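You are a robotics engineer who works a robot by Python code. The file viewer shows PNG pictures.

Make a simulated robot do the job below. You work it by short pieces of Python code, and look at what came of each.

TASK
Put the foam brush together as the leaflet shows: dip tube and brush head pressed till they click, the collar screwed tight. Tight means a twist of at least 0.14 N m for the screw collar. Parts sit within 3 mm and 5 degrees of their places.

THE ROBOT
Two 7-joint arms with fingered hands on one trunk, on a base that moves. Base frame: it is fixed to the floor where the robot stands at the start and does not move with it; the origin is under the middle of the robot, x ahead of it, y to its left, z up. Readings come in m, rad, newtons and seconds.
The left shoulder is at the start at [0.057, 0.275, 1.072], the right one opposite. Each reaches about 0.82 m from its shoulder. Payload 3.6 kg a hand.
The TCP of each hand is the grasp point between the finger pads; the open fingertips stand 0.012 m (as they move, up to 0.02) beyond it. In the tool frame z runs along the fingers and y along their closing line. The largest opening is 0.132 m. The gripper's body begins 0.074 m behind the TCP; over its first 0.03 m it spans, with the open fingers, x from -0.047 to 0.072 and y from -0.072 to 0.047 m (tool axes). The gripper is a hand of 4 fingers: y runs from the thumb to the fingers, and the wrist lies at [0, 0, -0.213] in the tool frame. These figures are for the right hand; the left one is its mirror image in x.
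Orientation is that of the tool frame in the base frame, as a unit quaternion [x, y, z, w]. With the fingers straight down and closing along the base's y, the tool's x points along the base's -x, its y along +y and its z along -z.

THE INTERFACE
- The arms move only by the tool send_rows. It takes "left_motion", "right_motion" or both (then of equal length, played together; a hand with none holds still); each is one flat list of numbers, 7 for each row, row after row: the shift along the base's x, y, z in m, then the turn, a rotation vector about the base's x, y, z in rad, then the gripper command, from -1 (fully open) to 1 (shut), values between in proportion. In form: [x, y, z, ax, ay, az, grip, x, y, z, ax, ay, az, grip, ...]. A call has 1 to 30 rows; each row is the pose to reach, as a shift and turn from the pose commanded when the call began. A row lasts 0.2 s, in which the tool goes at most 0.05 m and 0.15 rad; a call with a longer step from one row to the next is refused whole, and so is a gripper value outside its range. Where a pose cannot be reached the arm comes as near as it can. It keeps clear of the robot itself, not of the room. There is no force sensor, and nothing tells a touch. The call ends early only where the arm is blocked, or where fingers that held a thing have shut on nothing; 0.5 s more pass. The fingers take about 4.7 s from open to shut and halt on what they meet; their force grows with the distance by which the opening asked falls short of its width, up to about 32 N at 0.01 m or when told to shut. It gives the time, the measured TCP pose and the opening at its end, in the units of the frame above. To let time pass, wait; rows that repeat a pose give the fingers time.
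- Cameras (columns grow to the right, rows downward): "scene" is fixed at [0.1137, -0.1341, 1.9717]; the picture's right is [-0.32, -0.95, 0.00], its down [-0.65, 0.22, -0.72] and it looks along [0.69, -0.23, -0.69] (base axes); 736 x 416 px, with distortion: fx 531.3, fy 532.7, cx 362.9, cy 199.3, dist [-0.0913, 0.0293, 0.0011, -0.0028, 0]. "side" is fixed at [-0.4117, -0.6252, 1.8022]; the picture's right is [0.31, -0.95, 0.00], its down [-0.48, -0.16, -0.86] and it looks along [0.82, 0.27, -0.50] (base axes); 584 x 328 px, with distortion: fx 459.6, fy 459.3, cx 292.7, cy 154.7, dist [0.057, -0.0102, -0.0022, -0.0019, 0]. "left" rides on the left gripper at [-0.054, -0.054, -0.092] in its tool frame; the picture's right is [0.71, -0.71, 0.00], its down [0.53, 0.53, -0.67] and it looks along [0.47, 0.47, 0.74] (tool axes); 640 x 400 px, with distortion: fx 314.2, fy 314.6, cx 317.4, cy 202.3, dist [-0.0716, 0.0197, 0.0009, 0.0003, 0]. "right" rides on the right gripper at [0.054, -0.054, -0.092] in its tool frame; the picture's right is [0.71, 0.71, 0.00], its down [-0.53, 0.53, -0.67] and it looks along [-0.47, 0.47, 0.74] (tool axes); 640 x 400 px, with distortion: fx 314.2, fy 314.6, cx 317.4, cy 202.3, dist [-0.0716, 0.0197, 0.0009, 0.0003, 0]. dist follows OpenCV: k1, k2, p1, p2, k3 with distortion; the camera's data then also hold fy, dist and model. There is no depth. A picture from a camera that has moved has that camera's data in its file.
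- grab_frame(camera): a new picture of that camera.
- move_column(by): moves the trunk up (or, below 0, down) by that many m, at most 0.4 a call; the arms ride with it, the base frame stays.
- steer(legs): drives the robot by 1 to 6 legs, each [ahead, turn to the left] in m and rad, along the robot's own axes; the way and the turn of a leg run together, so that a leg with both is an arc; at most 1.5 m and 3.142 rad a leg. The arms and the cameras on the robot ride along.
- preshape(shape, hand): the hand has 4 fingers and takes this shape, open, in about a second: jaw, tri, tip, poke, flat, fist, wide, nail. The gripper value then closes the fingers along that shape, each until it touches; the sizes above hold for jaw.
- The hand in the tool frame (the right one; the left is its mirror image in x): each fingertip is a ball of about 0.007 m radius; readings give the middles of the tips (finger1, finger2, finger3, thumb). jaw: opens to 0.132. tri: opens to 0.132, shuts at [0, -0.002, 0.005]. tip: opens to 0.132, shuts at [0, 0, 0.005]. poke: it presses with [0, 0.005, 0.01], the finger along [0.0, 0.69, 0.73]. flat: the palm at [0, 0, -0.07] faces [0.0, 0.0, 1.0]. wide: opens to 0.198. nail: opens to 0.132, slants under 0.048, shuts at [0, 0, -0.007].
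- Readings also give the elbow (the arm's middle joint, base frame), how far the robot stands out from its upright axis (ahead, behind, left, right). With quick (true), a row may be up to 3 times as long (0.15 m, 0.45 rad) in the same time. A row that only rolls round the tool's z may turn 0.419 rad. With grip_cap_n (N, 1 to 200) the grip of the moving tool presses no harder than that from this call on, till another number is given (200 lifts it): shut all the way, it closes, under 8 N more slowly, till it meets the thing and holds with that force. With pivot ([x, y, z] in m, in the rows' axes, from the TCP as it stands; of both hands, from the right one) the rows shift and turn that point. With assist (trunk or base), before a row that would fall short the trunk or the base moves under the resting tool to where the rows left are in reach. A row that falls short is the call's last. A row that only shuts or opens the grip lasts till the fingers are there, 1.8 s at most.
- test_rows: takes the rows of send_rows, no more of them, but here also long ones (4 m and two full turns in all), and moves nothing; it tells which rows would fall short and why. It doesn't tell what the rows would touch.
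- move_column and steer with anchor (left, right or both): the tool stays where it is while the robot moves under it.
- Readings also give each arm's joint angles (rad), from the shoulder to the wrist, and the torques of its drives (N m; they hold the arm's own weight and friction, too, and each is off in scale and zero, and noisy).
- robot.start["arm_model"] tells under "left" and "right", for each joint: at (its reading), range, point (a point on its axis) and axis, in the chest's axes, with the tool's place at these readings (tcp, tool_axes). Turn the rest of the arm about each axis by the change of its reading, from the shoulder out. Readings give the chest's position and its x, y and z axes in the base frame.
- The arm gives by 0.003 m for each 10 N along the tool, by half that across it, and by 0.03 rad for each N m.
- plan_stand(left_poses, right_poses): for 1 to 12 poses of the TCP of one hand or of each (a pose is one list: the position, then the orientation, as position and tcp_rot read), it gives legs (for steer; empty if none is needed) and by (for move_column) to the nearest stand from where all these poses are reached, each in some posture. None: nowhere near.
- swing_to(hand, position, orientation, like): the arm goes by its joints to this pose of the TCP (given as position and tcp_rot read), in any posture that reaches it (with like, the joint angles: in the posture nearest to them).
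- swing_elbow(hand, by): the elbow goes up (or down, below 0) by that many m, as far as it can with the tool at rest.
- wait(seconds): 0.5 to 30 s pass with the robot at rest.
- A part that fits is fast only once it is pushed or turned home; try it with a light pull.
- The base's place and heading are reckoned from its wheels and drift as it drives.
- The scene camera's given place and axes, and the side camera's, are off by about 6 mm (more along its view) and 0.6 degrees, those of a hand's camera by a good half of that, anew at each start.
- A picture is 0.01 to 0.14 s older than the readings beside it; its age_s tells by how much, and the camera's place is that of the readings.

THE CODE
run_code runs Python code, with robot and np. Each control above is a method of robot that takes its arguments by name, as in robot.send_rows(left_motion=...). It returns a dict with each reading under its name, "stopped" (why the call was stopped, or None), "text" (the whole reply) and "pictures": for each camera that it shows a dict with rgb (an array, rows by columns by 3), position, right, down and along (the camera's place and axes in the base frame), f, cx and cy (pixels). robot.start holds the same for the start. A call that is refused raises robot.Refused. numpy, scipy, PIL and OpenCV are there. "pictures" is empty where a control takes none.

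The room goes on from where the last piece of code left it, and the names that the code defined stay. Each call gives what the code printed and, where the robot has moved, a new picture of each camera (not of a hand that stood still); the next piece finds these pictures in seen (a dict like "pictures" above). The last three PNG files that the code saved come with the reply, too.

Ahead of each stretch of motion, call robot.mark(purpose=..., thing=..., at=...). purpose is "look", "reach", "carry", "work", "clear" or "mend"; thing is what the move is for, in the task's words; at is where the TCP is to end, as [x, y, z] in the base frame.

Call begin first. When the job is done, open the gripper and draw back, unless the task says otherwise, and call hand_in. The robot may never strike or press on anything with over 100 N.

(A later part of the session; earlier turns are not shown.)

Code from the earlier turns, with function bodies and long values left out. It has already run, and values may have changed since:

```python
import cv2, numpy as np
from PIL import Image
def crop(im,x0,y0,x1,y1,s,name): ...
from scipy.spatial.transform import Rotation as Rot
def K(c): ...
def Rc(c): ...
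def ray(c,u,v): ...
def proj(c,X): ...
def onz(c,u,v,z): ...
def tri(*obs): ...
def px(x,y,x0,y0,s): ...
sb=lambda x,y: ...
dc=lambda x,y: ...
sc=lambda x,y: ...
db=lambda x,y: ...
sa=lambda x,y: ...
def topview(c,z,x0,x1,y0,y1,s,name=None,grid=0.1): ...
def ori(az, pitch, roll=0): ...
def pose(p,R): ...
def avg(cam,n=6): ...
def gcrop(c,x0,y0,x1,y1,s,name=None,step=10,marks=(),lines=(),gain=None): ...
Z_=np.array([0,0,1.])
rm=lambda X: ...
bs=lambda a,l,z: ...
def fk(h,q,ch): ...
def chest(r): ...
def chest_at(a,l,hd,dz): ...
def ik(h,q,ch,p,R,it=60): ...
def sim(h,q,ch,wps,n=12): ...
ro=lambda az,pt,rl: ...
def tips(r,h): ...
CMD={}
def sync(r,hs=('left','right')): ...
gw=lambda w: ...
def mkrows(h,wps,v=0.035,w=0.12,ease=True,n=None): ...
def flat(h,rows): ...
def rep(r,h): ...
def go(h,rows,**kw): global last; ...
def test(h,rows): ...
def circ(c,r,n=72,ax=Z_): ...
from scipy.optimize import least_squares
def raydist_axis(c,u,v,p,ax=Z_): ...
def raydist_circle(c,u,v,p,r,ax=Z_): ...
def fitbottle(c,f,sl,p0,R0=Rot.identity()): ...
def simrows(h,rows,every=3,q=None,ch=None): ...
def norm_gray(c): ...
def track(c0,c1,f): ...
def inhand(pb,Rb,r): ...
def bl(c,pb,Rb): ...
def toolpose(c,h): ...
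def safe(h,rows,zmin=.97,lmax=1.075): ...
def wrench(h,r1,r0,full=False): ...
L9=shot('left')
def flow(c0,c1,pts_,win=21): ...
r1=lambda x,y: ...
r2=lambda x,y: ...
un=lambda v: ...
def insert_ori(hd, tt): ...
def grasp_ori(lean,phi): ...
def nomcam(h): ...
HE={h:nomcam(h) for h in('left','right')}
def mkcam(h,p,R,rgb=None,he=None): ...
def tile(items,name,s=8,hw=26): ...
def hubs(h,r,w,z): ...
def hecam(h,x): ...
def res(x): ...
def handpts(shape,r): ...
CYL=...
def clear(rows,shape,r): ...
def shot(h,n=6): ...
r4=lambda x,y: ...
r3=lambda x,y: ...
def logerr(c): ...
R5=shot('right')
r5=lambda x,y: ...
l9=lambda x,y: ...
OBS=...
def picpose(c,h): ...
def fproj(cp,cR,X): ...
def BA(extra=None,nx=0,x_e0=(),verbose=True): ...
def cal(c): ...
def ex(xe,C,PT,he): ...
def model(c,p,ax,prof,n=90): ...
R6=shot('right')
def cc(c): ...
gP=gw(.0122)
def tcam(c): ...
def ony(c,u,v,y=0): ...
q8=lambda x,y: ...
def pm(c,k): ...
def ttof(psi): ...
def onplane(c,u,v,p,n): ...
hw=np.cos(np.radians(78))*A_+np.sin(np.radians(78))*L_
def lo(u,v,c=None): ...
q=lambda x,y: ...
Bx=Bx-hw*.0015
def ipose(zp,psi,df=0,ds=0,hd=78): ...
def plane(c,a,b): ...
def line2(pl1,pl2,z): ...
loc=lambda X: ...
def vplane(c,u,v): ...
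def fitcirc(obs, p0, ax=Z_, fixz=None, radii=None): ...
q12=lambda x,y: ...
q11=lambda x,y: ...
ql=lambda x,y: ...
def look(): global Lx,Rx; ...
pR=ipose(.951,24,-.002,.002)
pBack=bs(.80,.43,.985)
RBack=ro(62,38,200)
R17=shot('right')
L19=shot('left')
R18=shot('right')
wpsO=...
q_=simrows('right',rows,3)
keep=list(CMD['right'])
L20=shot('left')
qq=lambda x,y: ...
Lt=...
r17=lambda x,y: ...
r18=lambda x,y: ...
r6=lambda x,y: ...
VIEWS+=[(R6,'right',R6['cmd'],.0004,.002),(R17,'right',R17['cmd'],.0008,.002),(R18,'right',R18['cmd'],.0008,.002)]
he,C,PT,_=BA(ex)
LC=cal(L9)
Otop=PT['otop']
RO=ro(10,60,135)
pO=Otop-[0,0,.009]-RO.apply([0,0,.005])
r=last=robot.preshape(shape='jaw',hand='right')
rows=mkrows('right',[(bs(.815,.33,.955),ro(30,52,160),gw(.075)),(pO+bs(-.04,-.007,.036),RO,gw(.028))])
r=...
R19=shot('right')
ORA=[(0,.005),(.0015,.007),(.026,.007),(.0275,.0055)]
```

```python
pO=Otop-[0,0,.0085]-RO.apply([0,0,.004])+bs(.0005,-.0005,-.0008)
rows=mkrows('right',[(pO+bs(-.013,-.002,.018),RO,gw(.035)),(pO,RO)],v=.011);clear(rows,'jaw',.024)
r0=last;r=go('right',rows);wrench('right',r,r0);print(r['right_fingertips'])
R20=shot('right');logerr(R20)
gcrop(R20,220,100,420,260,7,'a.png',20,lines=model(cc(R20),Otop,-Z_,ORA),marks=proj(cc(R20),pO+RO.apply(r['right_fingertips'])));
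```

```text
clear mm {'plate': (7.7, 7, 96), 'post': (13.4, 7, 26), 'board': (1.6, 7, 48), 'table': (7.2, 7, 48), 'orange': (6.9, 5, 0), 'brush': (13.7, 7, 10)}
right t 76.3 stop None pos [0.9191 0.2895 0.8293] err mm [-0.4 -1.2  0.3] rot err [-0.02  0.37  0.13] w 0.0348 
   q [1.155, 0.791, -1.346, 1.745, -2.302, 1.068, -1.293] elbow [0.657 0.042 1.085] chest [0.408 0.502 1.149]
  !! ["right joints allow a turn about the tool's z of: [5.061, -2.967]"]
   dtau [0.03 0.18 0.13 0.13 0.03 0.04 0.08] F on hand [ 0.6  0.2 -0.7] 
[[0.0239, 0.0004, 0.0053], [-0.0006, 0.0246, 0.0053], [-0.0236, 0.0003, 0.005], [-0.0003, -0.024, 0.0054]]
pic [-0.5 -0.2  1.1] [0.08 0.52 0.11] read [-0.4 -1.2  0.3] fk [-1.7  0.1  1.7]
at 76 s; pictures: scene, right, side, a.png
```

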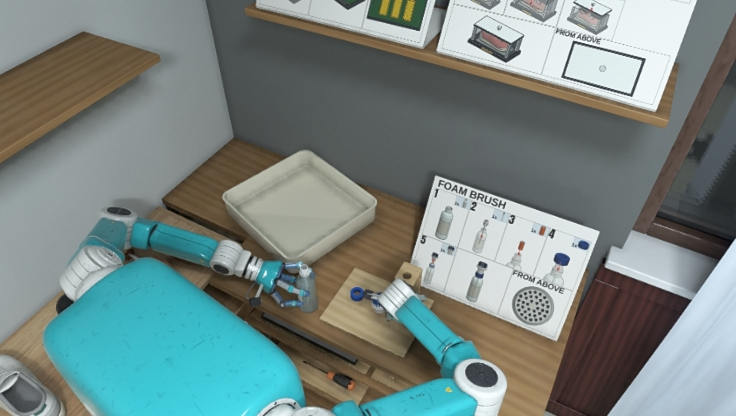

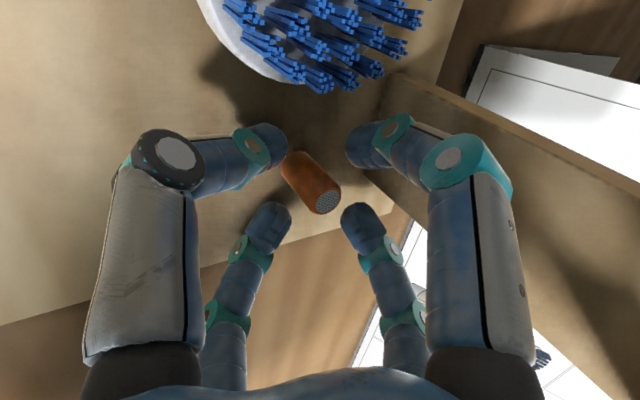

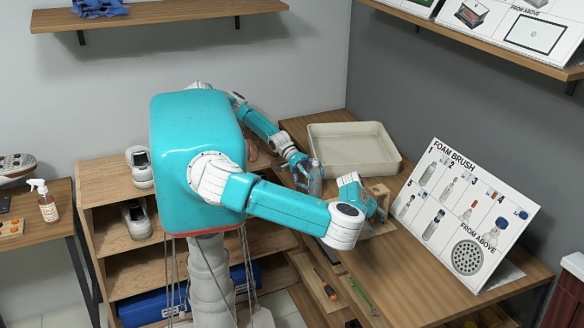

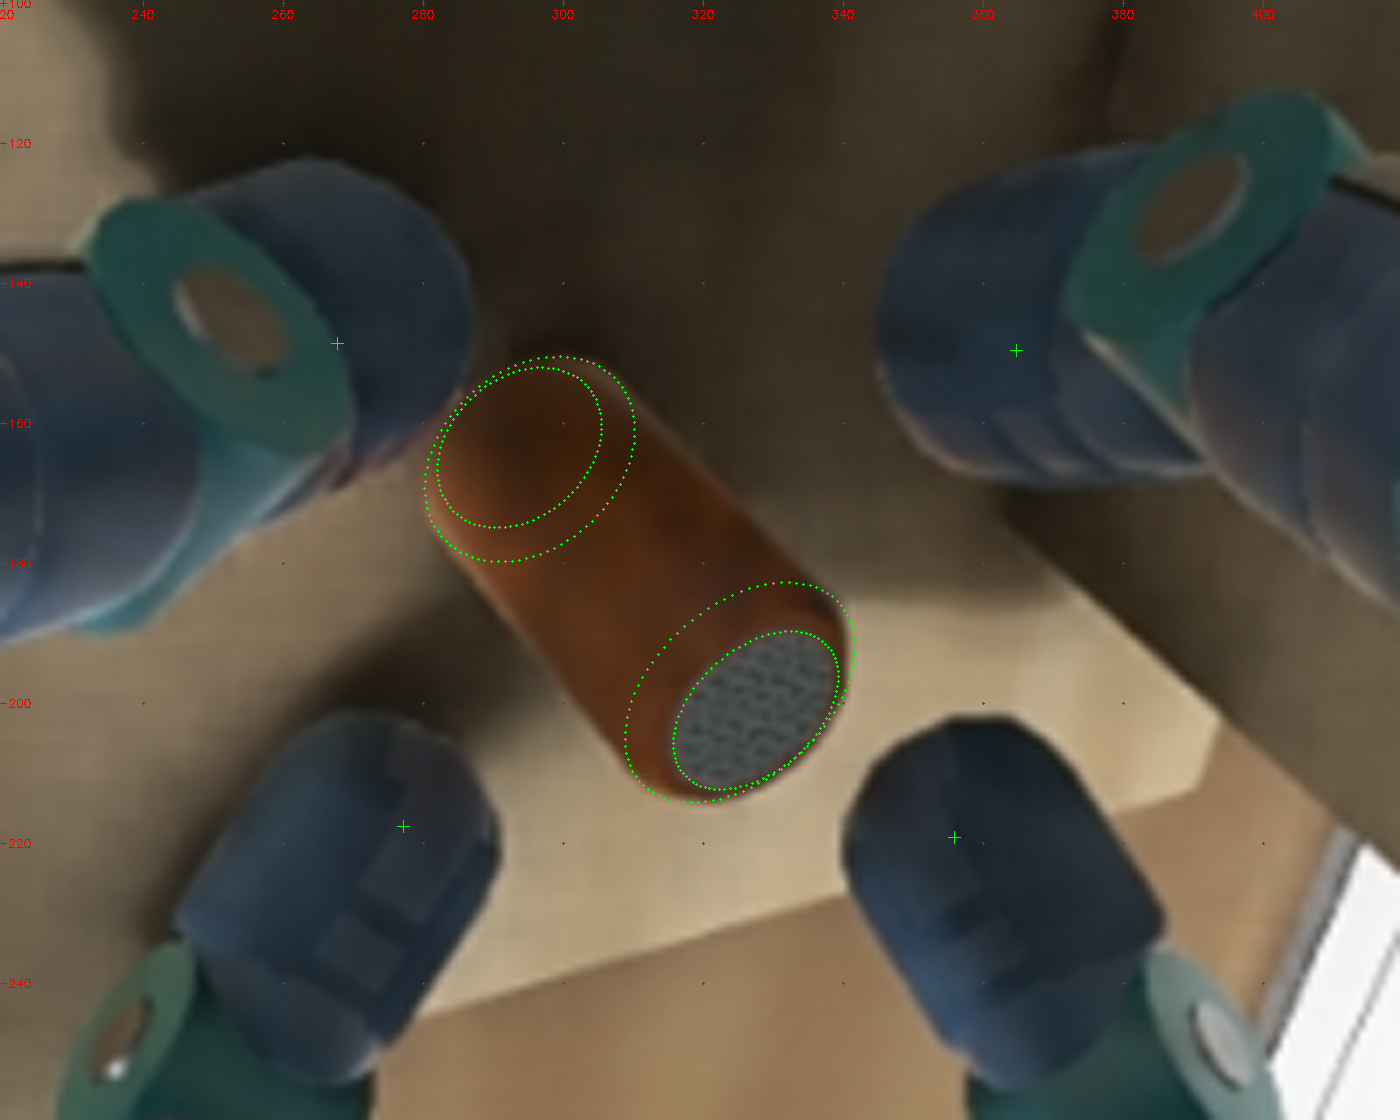

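```python
r=go('right',[(pO,RO,1.0)],grip_cap_n=6);print(r['right_fingertips']);wrench('right',r,r0)
R21=shot('right')
gcrop(R21,220,100,420,260,7,'a.png',20,gain=(0,170),lines=model(cc(R21),Otop,-Z_,ORA),marks=proj(cc(R21),pO+RO.apply(r['right_fingertips'])));
```

```text
right t 78.0 stop None pos [0.9191 0.2893 0.829 ] err mm [-0.4 -1.4 -0. ] rot err [0.01 0.37 0.02] w 0.0117 
   q [1.154, 0.791, -1.346, 1.745, -2.302, 1.068, -1.293] elbow [0.656 0.039 1.084] chest [0.408 0.502 1.149]
  !! ["right joints allow a turn about the tool's z of: [5.061, -2.967]"]
[[0.0109, 0.0003, 0.0057], [-0.0001, 0.0121, 0.0052], [-0.0123, -0.0003, 0.0048], [0.0001, -0.0113, 0.0046]]
   dtau [0.37 0.17 0.55 0.28 0.06 0.07 0.06] F on hand [ 1.5  0.4 -2.1]
at 78 s; pictures: scene, right, side, a.png
```

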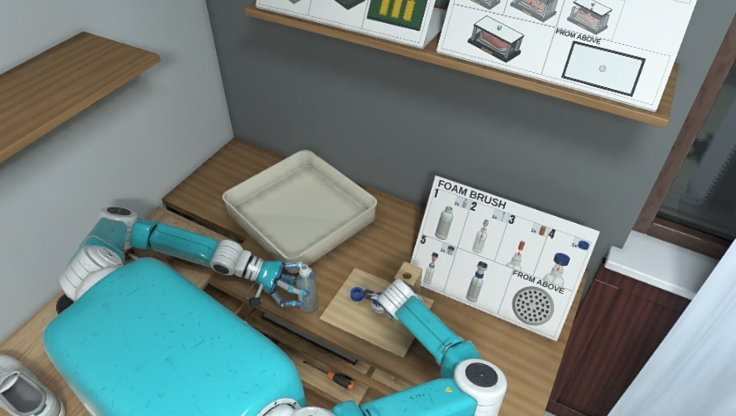

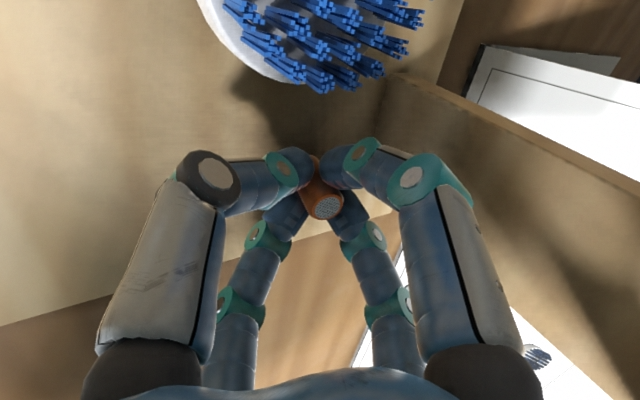

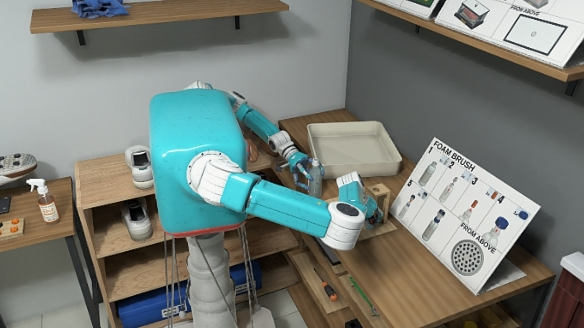

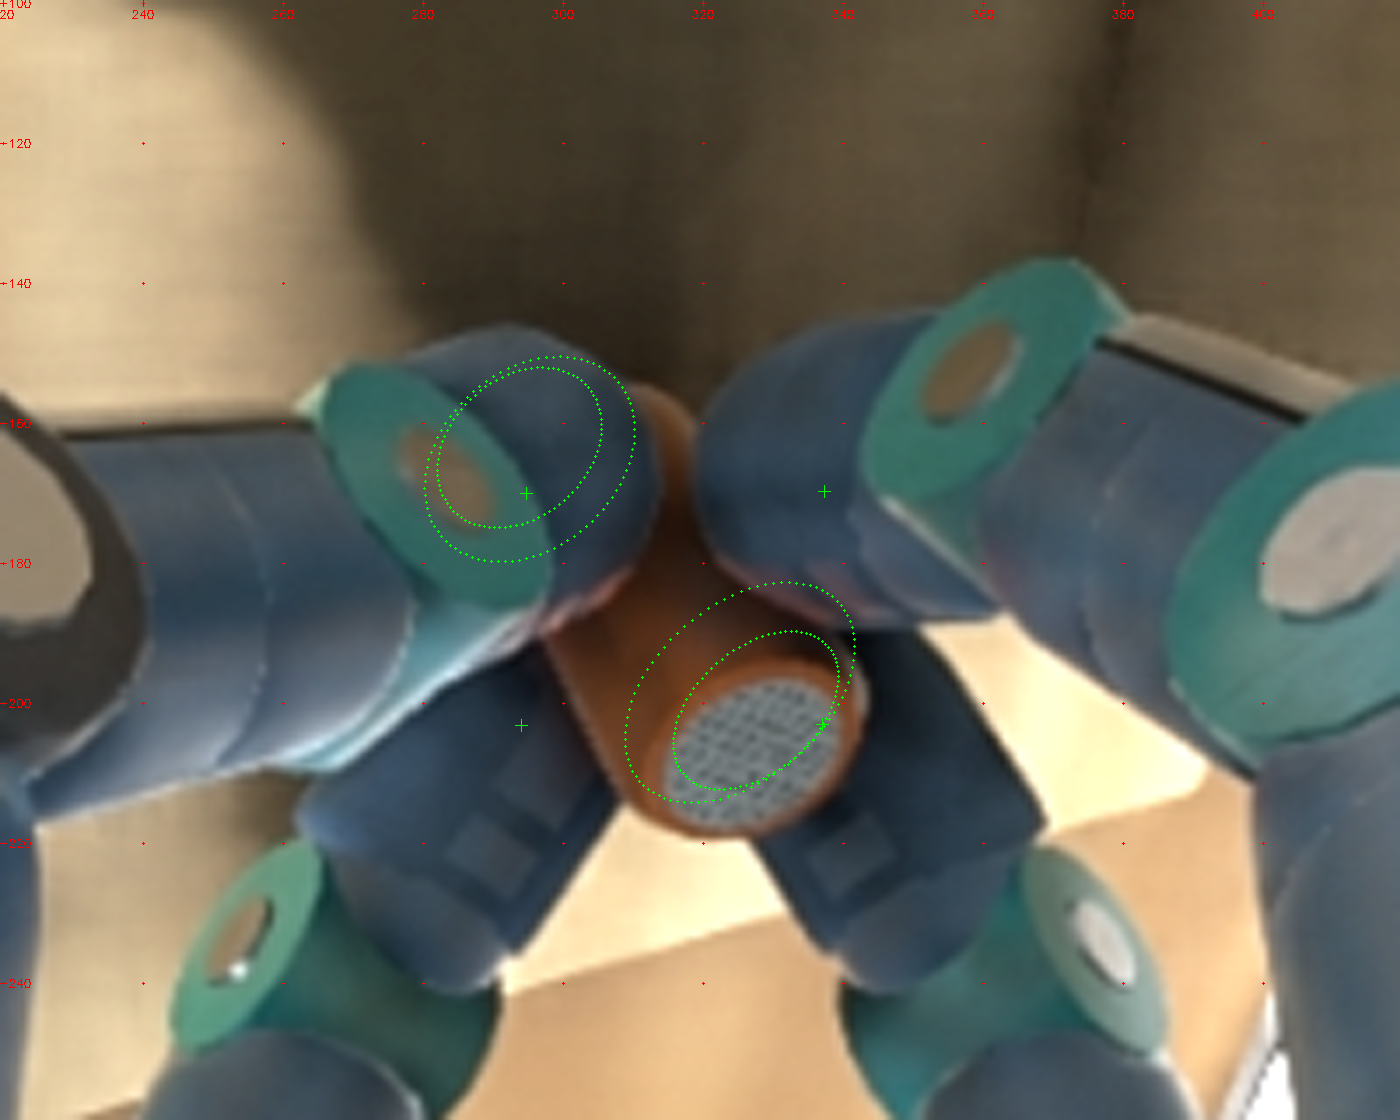

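```python
def hull_pts(c,p,ax,prof):
    Q=np.vstack([fproj(c['position'],Rc(c),circ(p+ax*s_,r_,120,ax)) for s_,r_ in prof]).astype('f4');return cv2.convexHull(Q)
def sdist(H,uv): return cv2.pointPolygonTest(H,(float(uv[0]),float(uv[1])),True)
def fitpart(items,p0,ax0,through=None,w=1/.0004):
    # items: (cam, profile, [uv...]) : the points lie on the outline of that profile
    u=un(np.cross(ax0,[1,.3,0]));v=np.cross(ax0,u)
    def res(x):
        p=p0+x[:3];ax=un(ax0+u*x[3]*20+v*x[4]*20);o=[]
        for c,prof,uvs in items:
            H=hull_pts(c,p,ax,prof);o+=[sdist(H,uv)/.4 for uv in uvs]
        if through is not None:o+=list(np.cross(through-p,ax)*w)
        return np.array(o)
    def jac(x):return np.array([(res(x+d*5e-5)-res(x-d*5e-5))/1e-4 for d in np.eye(5)]).T
    s=least_squares(res,np.zeros(5),jac=jac,x_scale=.001);x=s.x;sd=np.sqrt(np.diag(np.linalg.pinv(s.jac.T@s.jac)))
    print('fit rms',np.std(s.fun).round(2),'sd mm',(sd[:3]*1e3).round(2),'deg',np.degrees(sd[3:]*20).round(1));return p0+x[:3],un(ax0+u*x[3]*20+v*x[4]*20)
q7=lambda L:[px(x,y,220,100,7) for x,y in L]
ORA=[(0,.005),(.0003,.006),(.002,.007),(.0255,.007),(.0275,.006)]
T=tcam(R21)
oin,oax=fitpart([(T,ORA[:1],q7([(664,775),(690,715),(770,679),(825,697),(839,735),(805,798),(730,828),(680,810)])),(T,ORA,q7([(547,640),(585,725),(622,803),(670,833),(720,840),(868,700),(855,757),(642,383),(690,418)]))],np.array([0,0,-.007]),un([-.2,-.2,1]),through=np.array([-.0002,.0001,.005]))
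print(oin,oax,np.degrees(np.arccos(oax[2])))
def upright(ax,Rn):
    a=Rn.apply(ax);k=np.cross(a,-Z_);return Rot.from_rotvec(un(k)*np.arcsin(np.linalg.norm(k)))*Rn
H0=PT['htop'];Bx=H0*[1,1,0];CYL['bottle'][0]=CYL['neck'][0]=tuple(rm(H0)[:2]);CYL['neck'][3]=.9587
RO2=upright(oax,ro(90,73,135));pO2=H0+[0,0,.0275+.006]-RO2.apply(oin)
rows=mkrows('right',[(pO+bs(-.012,-.002,.014),RO),(pO+bs(-.06,-.005,.05),RO),(bs(.81,.41,.99),ro(50,68,135)),(pO2+[0,0,.012],RO2),(pO2,RO2)],v=.028)
CYL.pop('orange');clear(rows,'jaw',.012);simrows('right',rows,5)
```

```text
fit rms 1.0 sd mm [0.22 0.24 0.34] deg [0.7 0.4]
[ 0.0028  0.003  -0.0068] [-0.2483 -0.2392  0.9387] 20.168681667251384
clear mm {'plate': (12.5, 0, 96), 'post': (24.4, 0, 29), 'board': (13.1, 0, 48), 'table': (18.7, 0, 48), 'brush': (16.2, 0, 10), 'bottle': (57.7, 17, 48), 'neck': (11.0, 17, 48)}
4 [0.847 0.292 0.9  ] [ 1.22  0.98 -1.3   2.11 -2.2   1.19 -1.28] e 0.000 elb [0.633 0.001 1.127] wr [0.748 0.264 1.086]
9 [0.81  0.401 0.988] [ 1.49  0.81 -1.23  2.05 -1.74  1.25 -1.72] e 0.000 elb [0.682 0.061 1.183] wr [0.754 0.341 1.185]
14 [0.82  0.513 0.996] [ 1.58  0.47 -1.21  1.65 -1.53  1.27 -2.37] e 0.000 elb [0.721 0.163 1.179] wr [0.807 0.439 1.195]
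17 [0.822 0.527 0.984] [ 1.56  0.4  -1.21  1.55 -1.48  1.29 -2.61] e 0.000 elb [0.724 0.182 1.169] wr [0.823 0.453 1.184]
at 78 s; pictures: none, as the robot has not moved
```

```python
robot.mark(purpose='carry',thing='orange foam insert',at=list(pO2-[0,0,.012]))
r=go('right',rows);print(r['right_fingertips']);rfree=r
R22=shot('right');L21=shot('left');logerr(R22)
SOCK=[(0,.0072),(0,.0097),(.0168,.0097),(.0168,.0133)]
def hold(c,pi,ai): return c['cmd'][0]+c['cmd'][1].apply(pi),c['cmd'][1].apply(ai)
gcrop(R22,220,80,420,250,7,'a.png',20,lines=model(cc(R22),*hold(R22,oin,oax),ORA)+model(cc(R22),H0,-Z_,SOCK))
gcrop(L21,0,190,110,320,8,'b.png',10,lines=model(LC,*hold(R22,oin,oax),ORA)+model(LC,H0,-Z_,SOCK[:2]));
```

```text
right t 82.1 stop None pos [0.8224 0.5276 0.9849] err mm [0.3 0.8 0.5] rot err [-0.02  0.14  0.12] w 0.0108 
   q [1.564, 0.4, -1.204, 1.548, -1.485, 1.295, -2.606] elbow [0.727 0.182 1.166] chest [0.408 0.502 1.148]
  !! ["right joints allow a turn about the tool's z of: [6.283, -0.349]"]
[[0.0109, 0.0003, 0.0057], [-0.0001, 0.0121, 0.0052], [-0.0123, -0.0003, 0.0048], [0.0001, -0.0113, 0.0046]]
pic [-0.7 -0.1  1.2] [0.02 0.12 0.01] read [0.3 0.8 0.5] fk [-1.   1.2  2.3]
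at 82 s; pictures: scene, right, side, a.png, b.png
```

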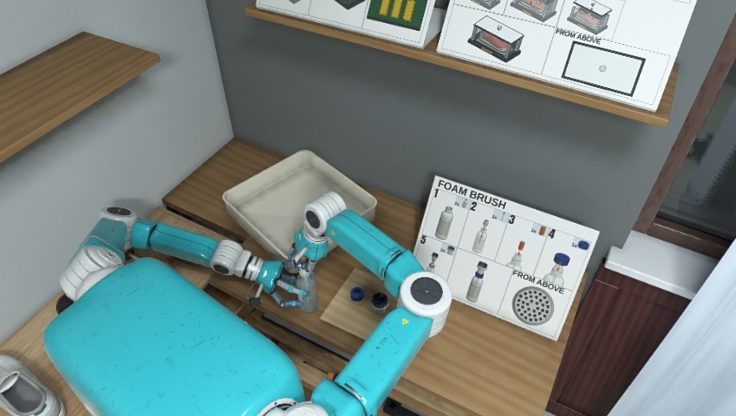

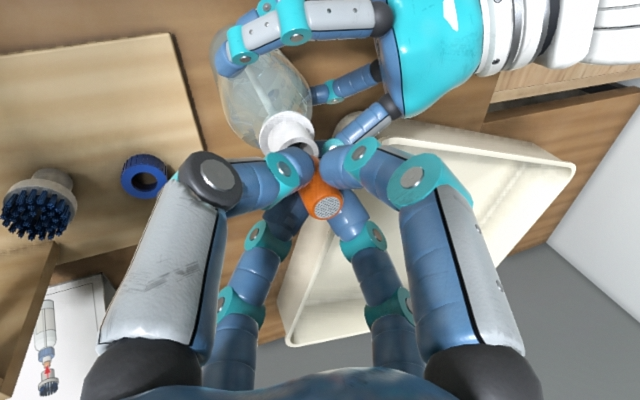

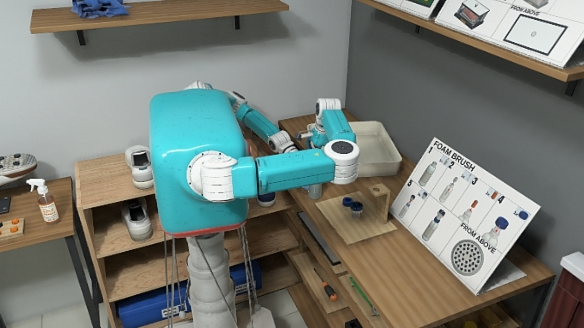

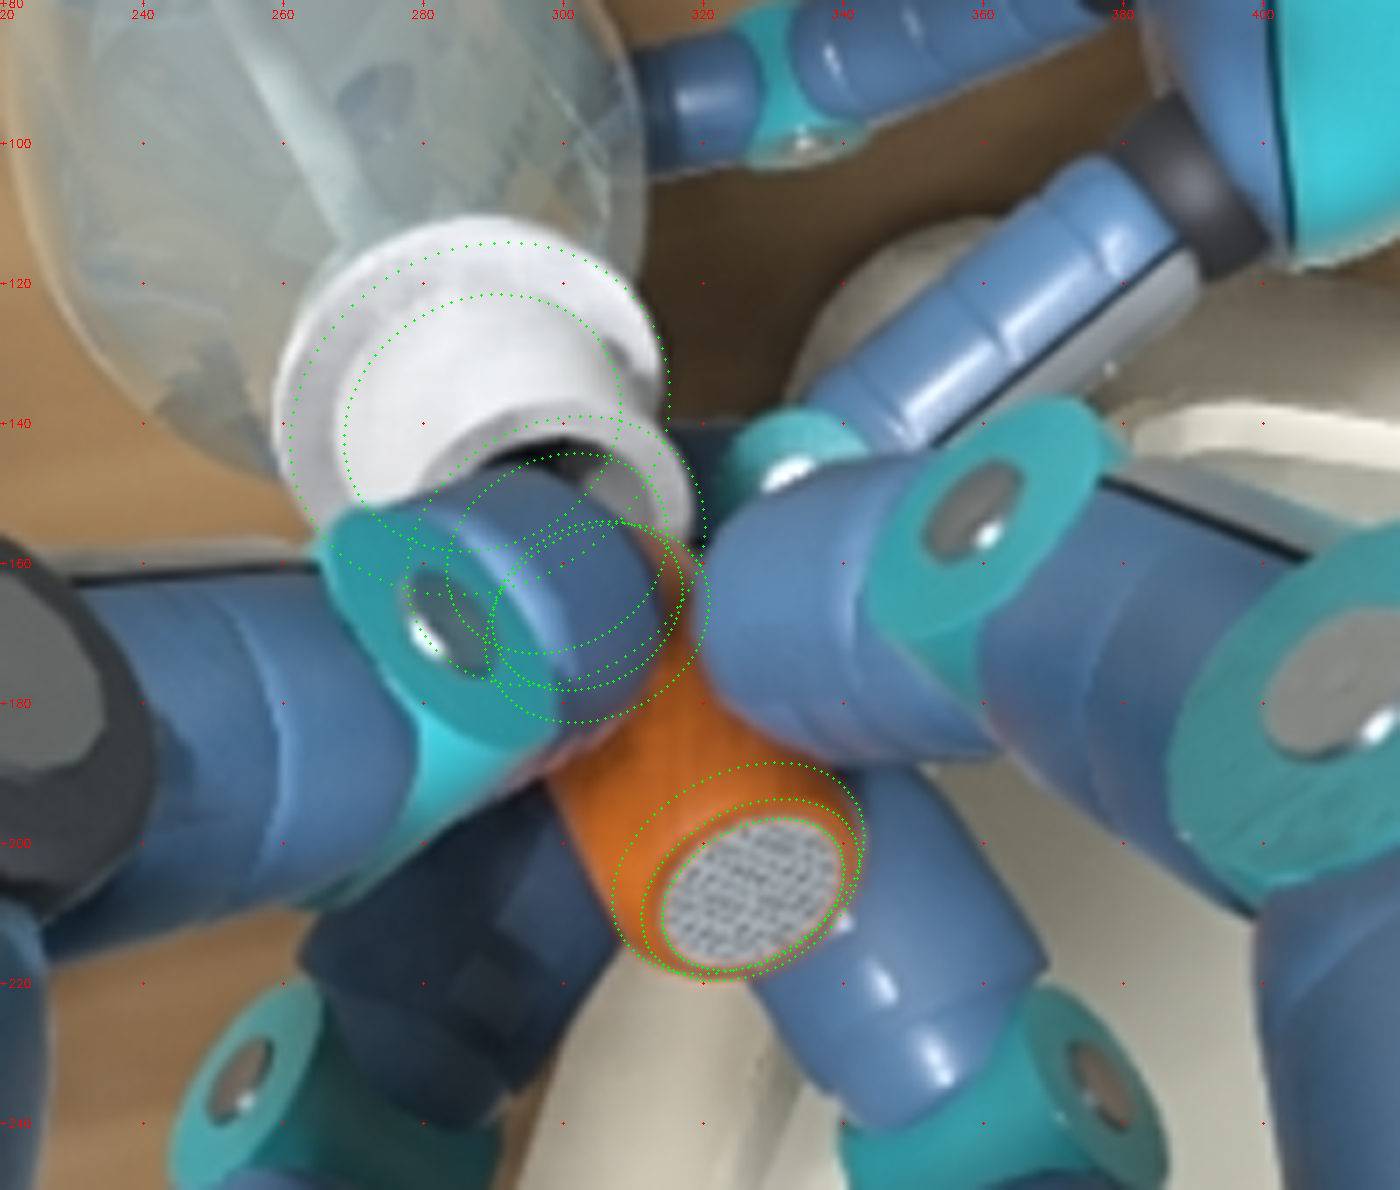

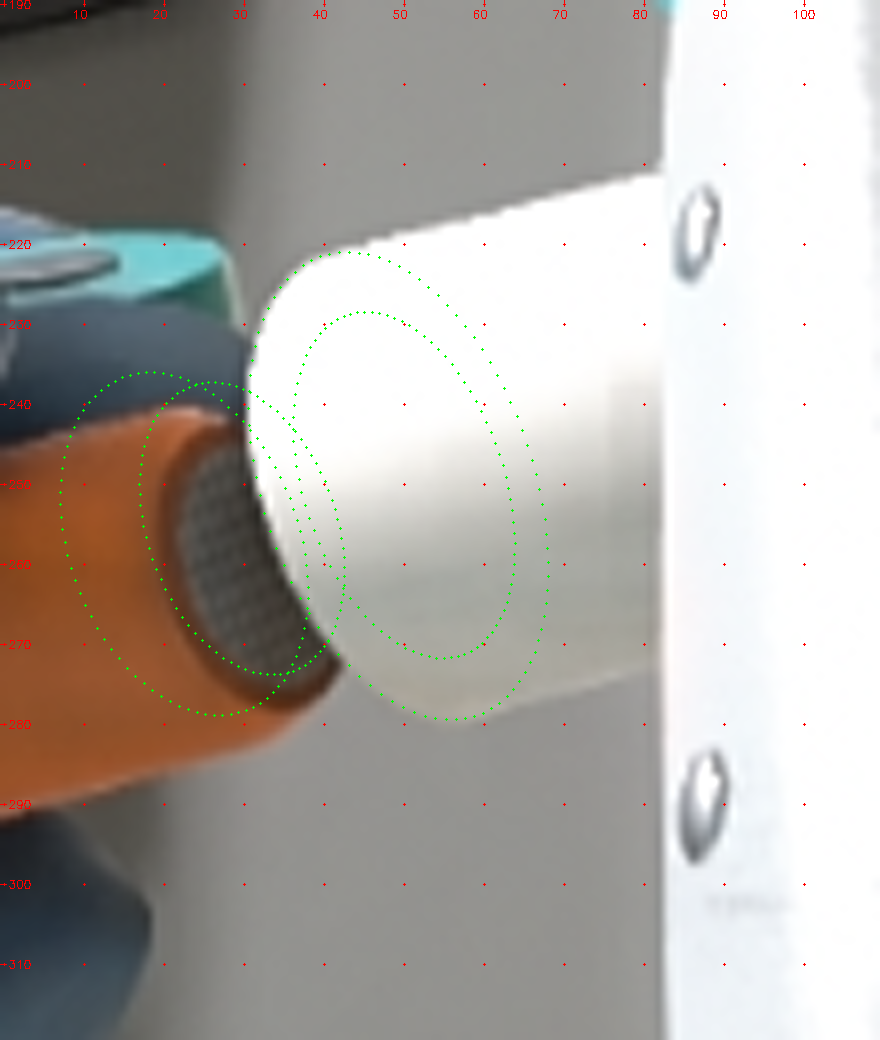

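```python
def jointfit(cR,held_items,fixed_items,pi,ai,through=None,sd_d=.001,w=1/.0004):
    # held_items/fixed_items: (which cam 'R'/'L', profile, uvs); fixed parts sit at H0, axis down
    p0,R=cR['cmd'];u=un(np.cross(ai,[1,.3,0]));v=np.cross(ai,u)
    def res(x):
        d=x[5:8];cam={'R':mkcam('right',p0+d,R),'L':LC};p=pi+x[:3];ax=un(ai+u*x[3]*20+v*x[4]*20);o=list(d/sd_d)
        for k,prof,uvs in held_items:
            H=hull_pts(cam[k],p0+d+R.apply(p),R.apply(ax),prof);o+=[sdist(H,uv)/.4 for uv in uvs]
        for k,prof,uvs in fixed_items:
            H=hull_pts(cam[k],H0,-Z_,prof);o+=[sdist(H,uv)/.4 for uv in uvs]
        if through is not None:o+=list(np.cross(through-p,ax)*w)
        return np.array(o)
    def jac(x):return np.array([(res(x+d*5e-5)-res(x-d*5e-5))/1e-4 for d in np.eye(8)]).T
    s=least_squares(res,np.zeros(8),jac=jac,x_scale=.001);x=s.x;sd=np.sqrt(np.diag(np.linalg.pinv(s.jac.T@s.jac)))
    print('rms',np.std(s.fun).round(2),'hand offset',(rm(x[5:8])*1e3).round(2),'sd deg',np.degrees(sd[3:5]*20).round(1));return pi+x[:3],un(ai+u*x[3]*20+v*x[4]*20),x[5:8]
qa=lambda L:[px(x,y,220,80,7) for x,y in L];qb=lambda L:[px(x,y,0,190,8) for x,y in L]
ORA=[(0,.005),(.0003,.0058),(.0025,.007),(.0255,.007),(.0278,.0058)]
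held=[('R',ORA[:1],q7([(664,775),(690,715),(770,679),(825,697),(839,735),(805,798),(730,828),(680,810)])),('R',ORA,q7([(547,640),(585,725),(622,803),(670,833),(720,840),(868,700),(855,757),(642,383),(690,418)])),
('L',ORA,qb([(2,447),(100,421),(175,407),(2,816),(120,787),(250,752),(325,698)])),('L',[(.028,.005)],qb([(225,441),(188,475),(179,540),(200,615),(245,672),(290,688),(320,672)]))]
fixed=[('R',[(.0168,.0133),(.0183,.0133)],qa([(273,420),(290,335),(350,262),(420,223),(490,215),(570,240),(635,300),(662,370),(295,515)])),('R',[(0,.0097)],qa([(440,452),(500,411),(570,398),(640,420),(685,475),(694,520)])),('R',[(0,.0072)],qa([(500,449),(560,435),(620,452),(655,500)]))]
oin2,oax2,d=jointfit(R22,held,fixed,oin,oax,through=np.array([-.0002,.0001,.005]))
p0,R=R22['cmd'];bot=p0+d+R.apply(oin2+oax2*.0278);print(oin2,oax2,'axis',rm(R.apply(oax2)),'bottom rel. socket mm',rm(bot-H0)*1e3)
```

```text
rms 1.08 hand offset [1.28 0.85 0.12] sd deg [0.4 0.3]
[ 0.0029  0.0029 -0.0072] [-0.243  -0.2267  0.9432] axis [ 0.005   0.0134 -0.9999] bottom rel. socket mm [1.2239 1.1037 6.1585]
at 82 s; pictures: none, as the robot has not moved
```

```python
oin,oax=oin2,oax2;RO2=upright(oax,RO2)
def opose(zb): return (H0+[0,0,zb]-d-RO2.apply(oin+oax*.0278),RO2)
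rows=mkrows('right',[opose(.002),opose(-.0048)],v=.0025)
r=go('right',rows);wrench('right',r,rfree)
R23=shot('right');L22=shot('left')
gcrop(R23,220,80,420,250,7,'a.png',20,lines=model(cc(R23),*hold(R23,oin,oax),ORA[:1]))
gcrop(L22,0,170,110,330,6,'b.png',10);
```

```text
right t 84.0 stop None pos [0.8208 0.5264 0.9736] err mm [-0.2  0.4  0.2] rot err [ 0.04 -0.02 -0.02] w 0.0108 
   q [1.553, 0.394, -1.222, 1.552, -1.499, 1.29, -2.601] elbow [0.725 0.182 1.163] chest [0.408 0.502 1.148]
  !! ["right joints allow a turn about the tool's z of: [6.283, -0.349]"]
   dtau [-0.06 -0.17  0.13 -0.26  0.14  0.09 -0.04] F on hand [ 0.6  0.4 -0.4]
at 84 s; pictures: scene, right, side, a.png, b.png
```

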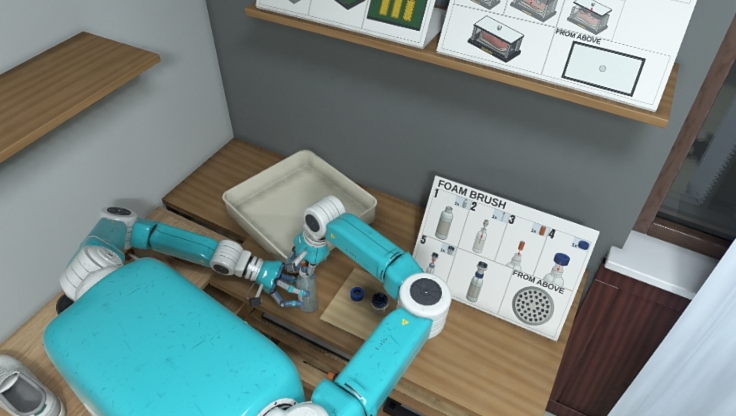

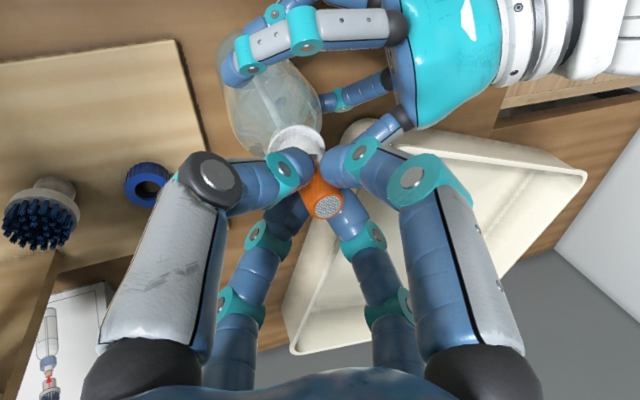

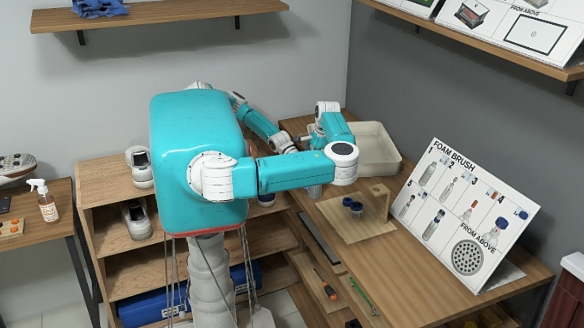

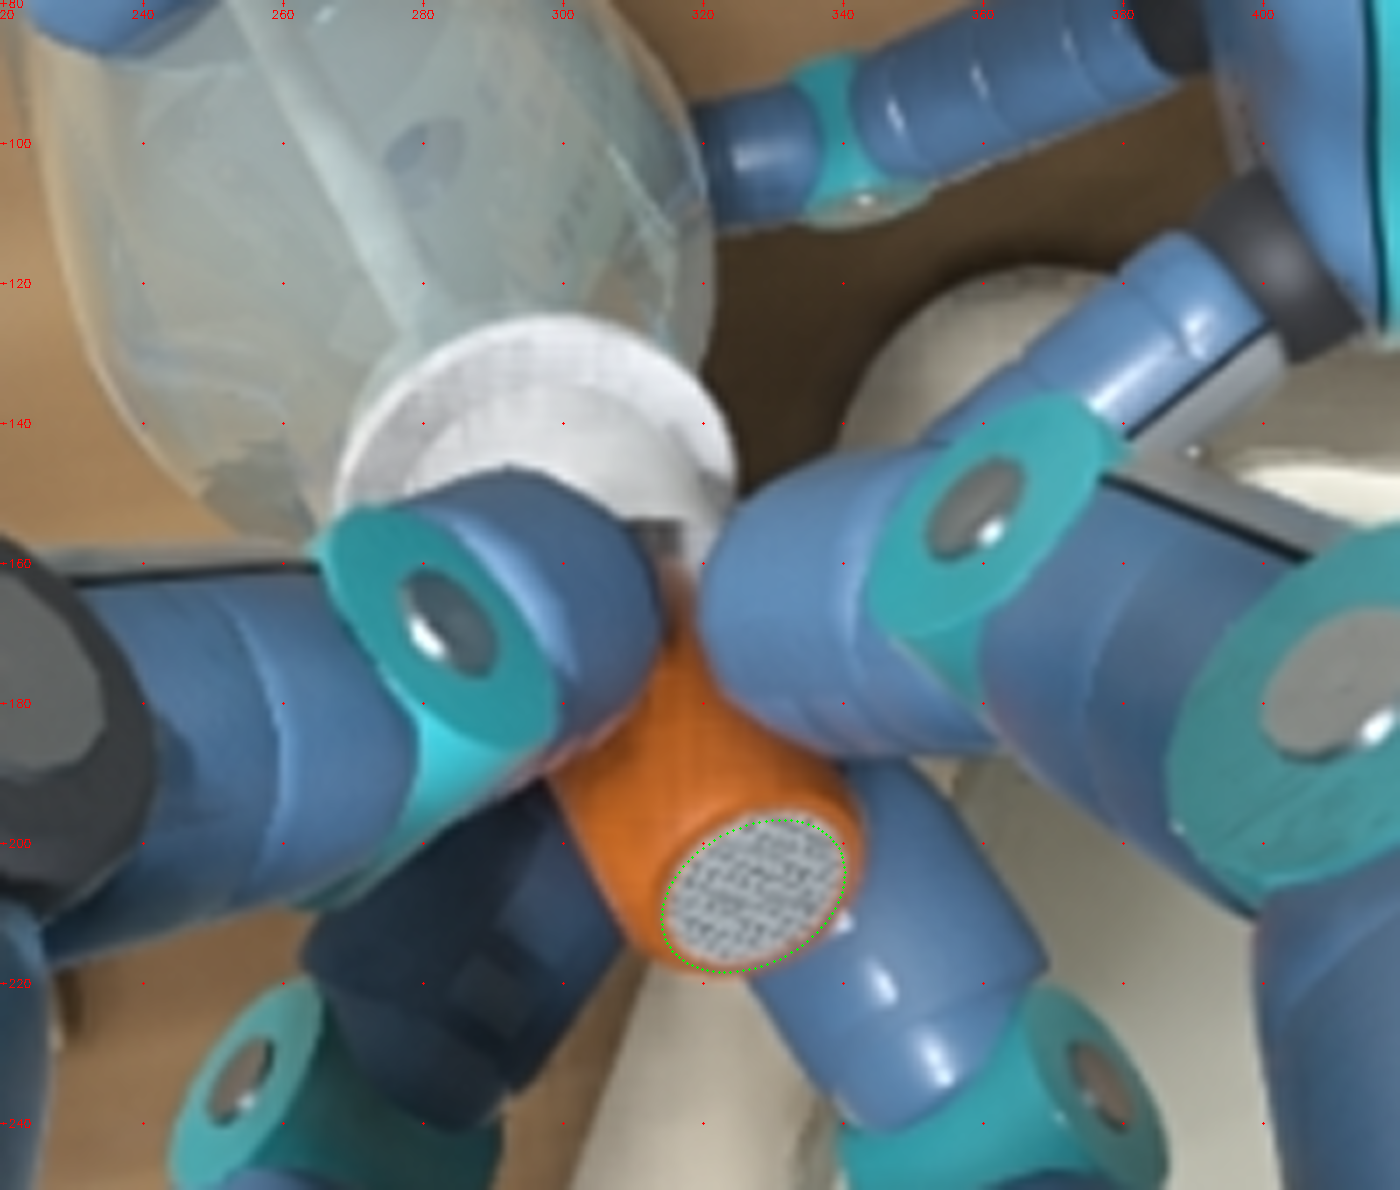

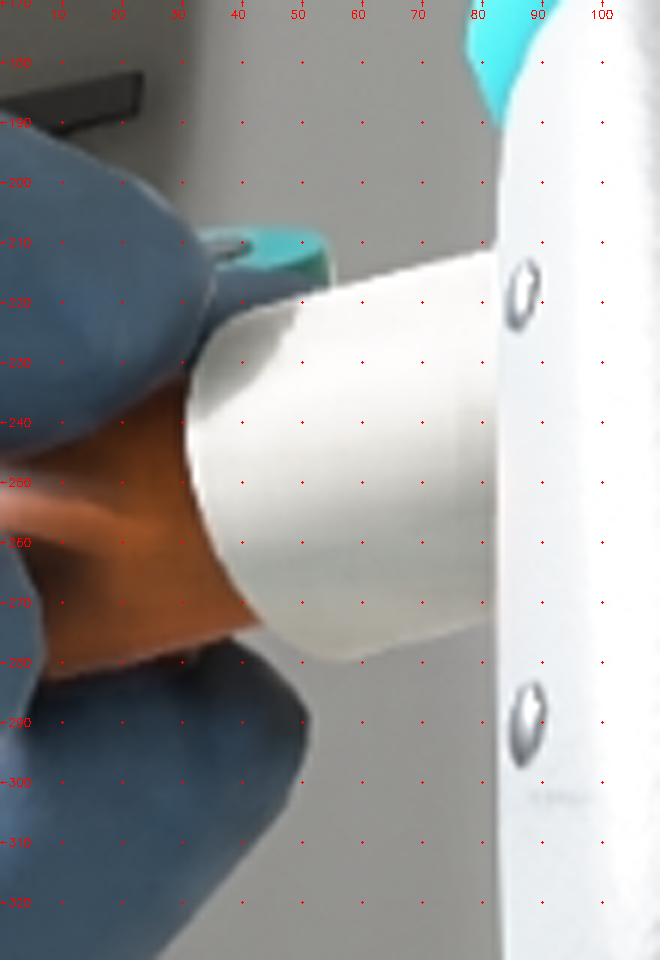

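```python
r=go('right',[opose(-.0052)+(gw(.024),)]);print(r['right_fingertips'])
R24=shot('right');L23=shot('left')
cR=mkcam('right',R24['cmd'][0]+d,R24['cmd'][1])
gcrop(R24,220,80,420,250,7,'a.png',20,lines=model(cR,H0,-Z_,SOCK)+[proj(cR,H0+np.outer(np.arange(0,.026,.005),Z_))])
gcrop(L23,0,170,110,330,6,'b.png',10,lines=[proj(LC,H0+np.outer(np.arange(0,.026,.005),Z_))]);
```

```text
right t 85.5 stop None pos [0.8204 0.5269 0.9738] err mm [-0.6  0.9  0.8] rot err [ 0.04 -0.02 -0.02] w 0.0237 
   q [1.552, 0.393, -1.222, 1.552, -1.501, 1.288, -2.601] elbow [0.729 0.184 1.163] chest [0.408 0.502 1.148]
  !! ["right joints allow a turn about the tool's z of: [6.283, -0.349]"]
[[0.0183, -0.0002, 0.0047], [0.0, 0.0185, 0.0055], [-0.019, 0.0002, 0.0061], [0.0005, -0.0187, 0.0051]]
at 85 s; pictures: scene, right, side, a.png, b.png
```

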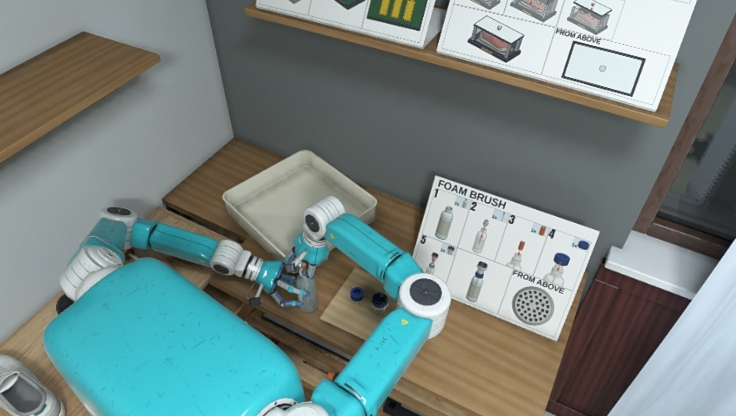

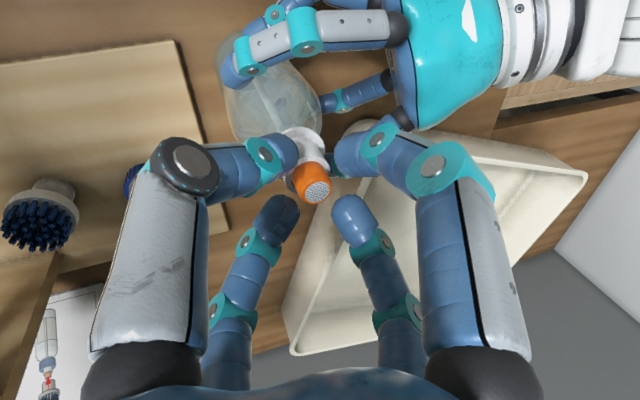

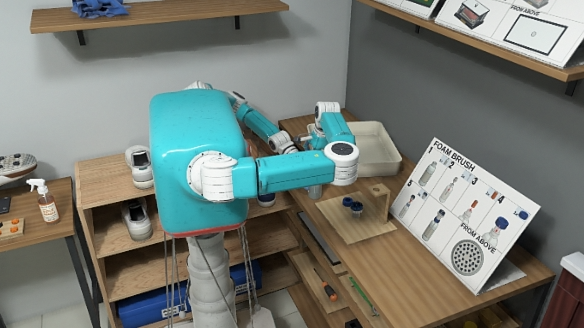

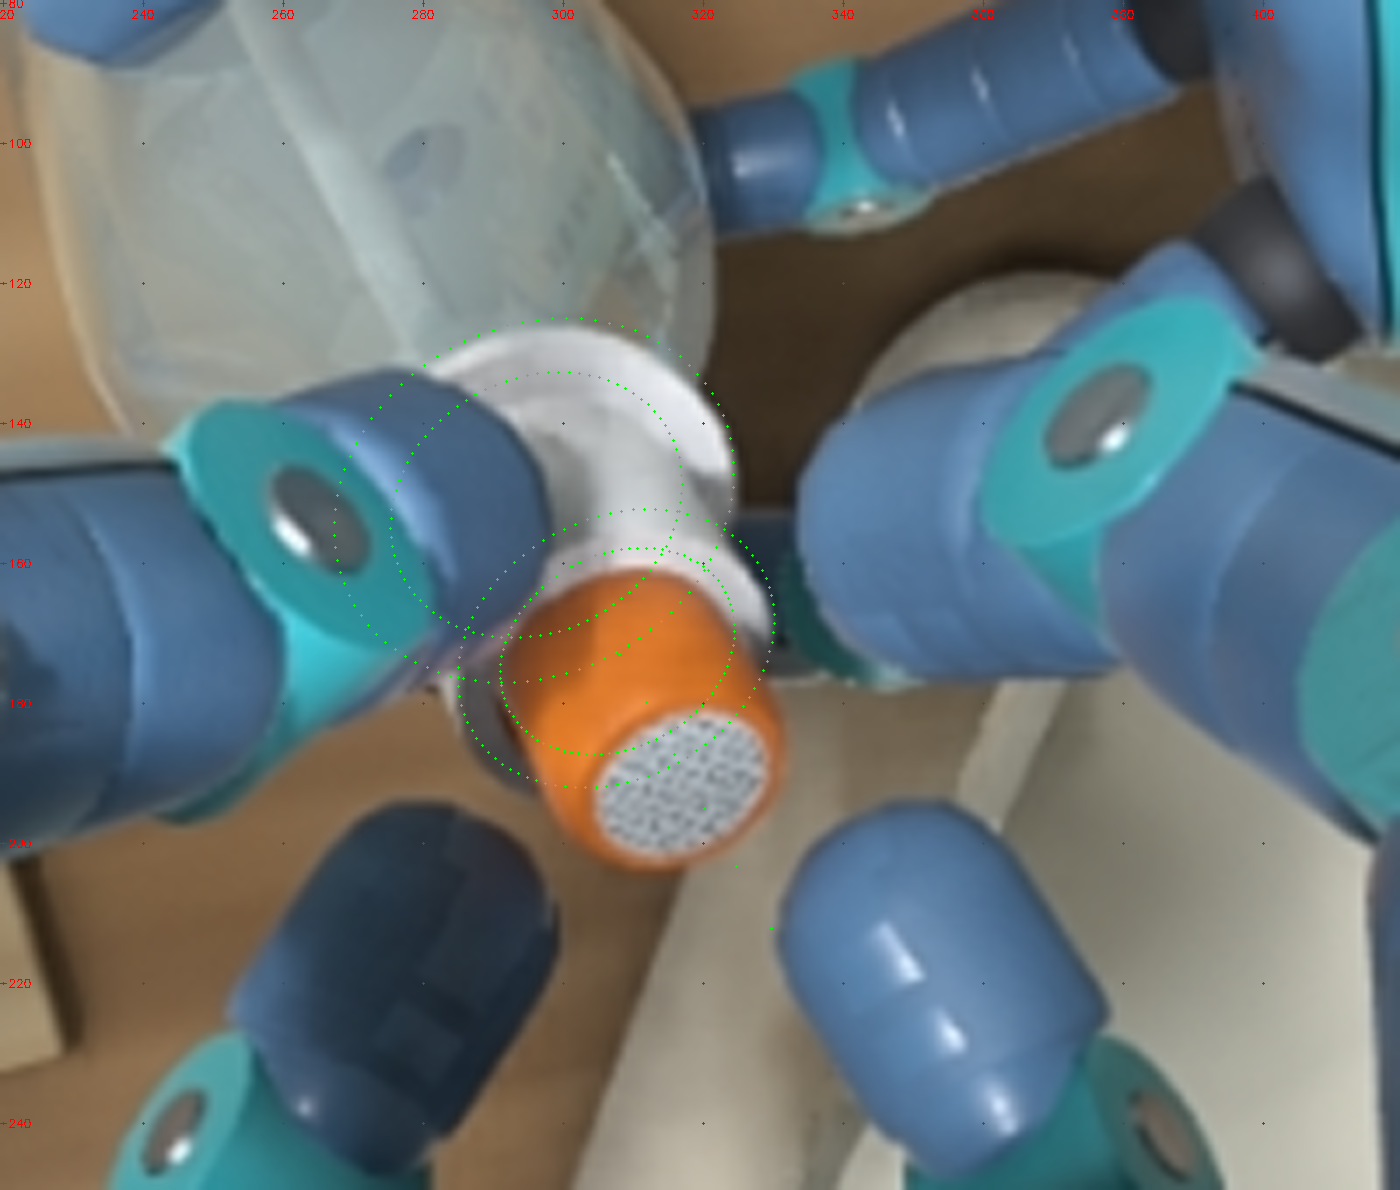

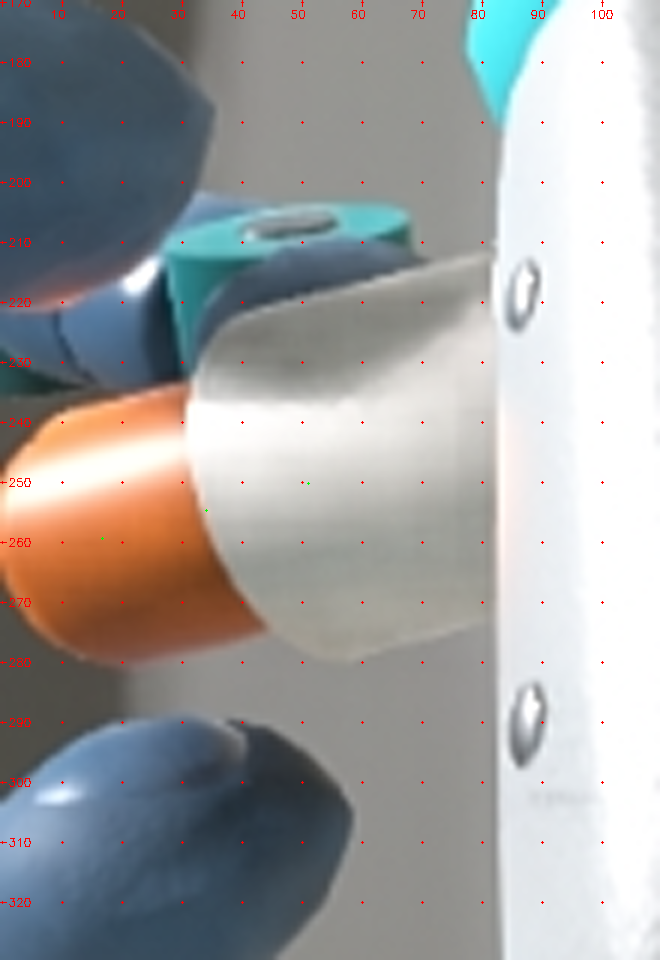

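```python
qc=lambda L:[px(x,y,0,170,6) for x,y in L]
for hgt in(.010,.0105,.011,.0115,.012):
    H=hull_pts(LC,H0+[0,0,hgt],-Z_,ORA);print(hgt,np.round([sdist(H,uv) for uv in qc([(70,410),(25,445),(2,490),(2,565),(30,620),(80,656),(130,663)])],1))
Ctop=PT['ctop'];COL=[(0,.0102),(0,.0165),(.001,.0175),(.0165,.0175)]
Btop=bs(.8975,.3555,.8076);BRU=[(0,.0128),(.021,.0128),(.021,.0215),(.031,.0215),(.045,.019)]
ims=[gcrop(R18,325,170,425,310,7,None,20,lines=model(cal(R18),Ctop,-Z_,COL)+model(cal(R18),Btop,Z_,BRU)),gcrop(R5,40,45,200,185,7,None,20,lines=model(cal(R5),Ctop,-Z_,COL)+model(cal(R5),Btop,Z_,BRU))]
Image.fromarray(np.hstack(ims)).save('a.png')
c22=mkcam('right',R22['cmd'][0]+d,R22['cmd'][1])
ims=[gcrop(L9,235,25,345,145,6,None,20,lines=model(LC,Ctop,-Z_,COL)+model(LC,Btop,Z_,BRU)),gcrop(R22,0,135,180,255,6,None,20,lines=model(c22,Ctop,-Z_,COL)+model(c22,Btop,Z_,BRU))]
Image.fromarray(np.hstack(ims)).save('b.png')
RC=ro(85,90,135);pC=Ctop-[0,0,.0012]
rows=mkrows('right',[(CMD['right'][0]+bs(.002,-.008,.03),RO2,gw(.03)),(bs(.875,.46,.985),ro(87,85,135),gw(.048)),(pC+[0,0,.07],RC),(pC,RC)]);simrows('right',rows);CYL['neck'][3]=.97;clear(rows[3:],'jaw',.031)
```

```text
0.01 [-1.8 -2.9 -4.  -5.3 -5.3 -4.1 -2.9]
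0.0105 [-0.9 -1.7 -2.2 -3.3 -3.5 -2.9 -2. ]
0.011 [-0.2 -0.7 -0.5 -1.4 -1.7 -1.8 -1.2]
0.0115 [ 0.2  0.2  1.3  0.6  0.  -0.8 -0.4]
0.012 [0.3 1.  2.9 2.6 1.7 0.  0.3]
2 [0.835 0.501 1.001] [ 1.62  0.42 -1.21  1.5  -1.45  1.39 -2.64] e 0.000 elb [0.724 0.181 1.186] wr [0.836 0.448 1.207]
5 [0.888 0.447 0.965] [ 1.63  0.38 -1.32  1.27 -1.48  1.49 -2.79] e 0.000 elb [0.726 0.194 1.183] wr [0.887 0.434 1.178]
8 [0.905 0.43  0.86 ] [ 1.49  0.28 -1.43  1.1  -1.59  1.38 -2.86] e 0.000 elb [0.725 0.211 1.129] wr [0.905 0.43  1.073]
10 [0.905 0.43  0.823] [ 1.44  0.24 -1.46  1.04 -1.63  1.33 -2.88] e 0.000 elb [0.721 0.218 1.107] wr [0.905 0.43  1.036]
clear mm {'plate': (48.4, 4, 59), 'post': (51.9, 4, 59), 'board': (3.5, 7, 0), 'table': (9.1, 7, 0), 'brush': (16.9, 7, 83), 'bottle': (41.1, 5, 11), 'collar': (2.7, 7, 24), 'neck': (20.8, 0, 0)}
at 85 s; pictures: a.png, b.png
```

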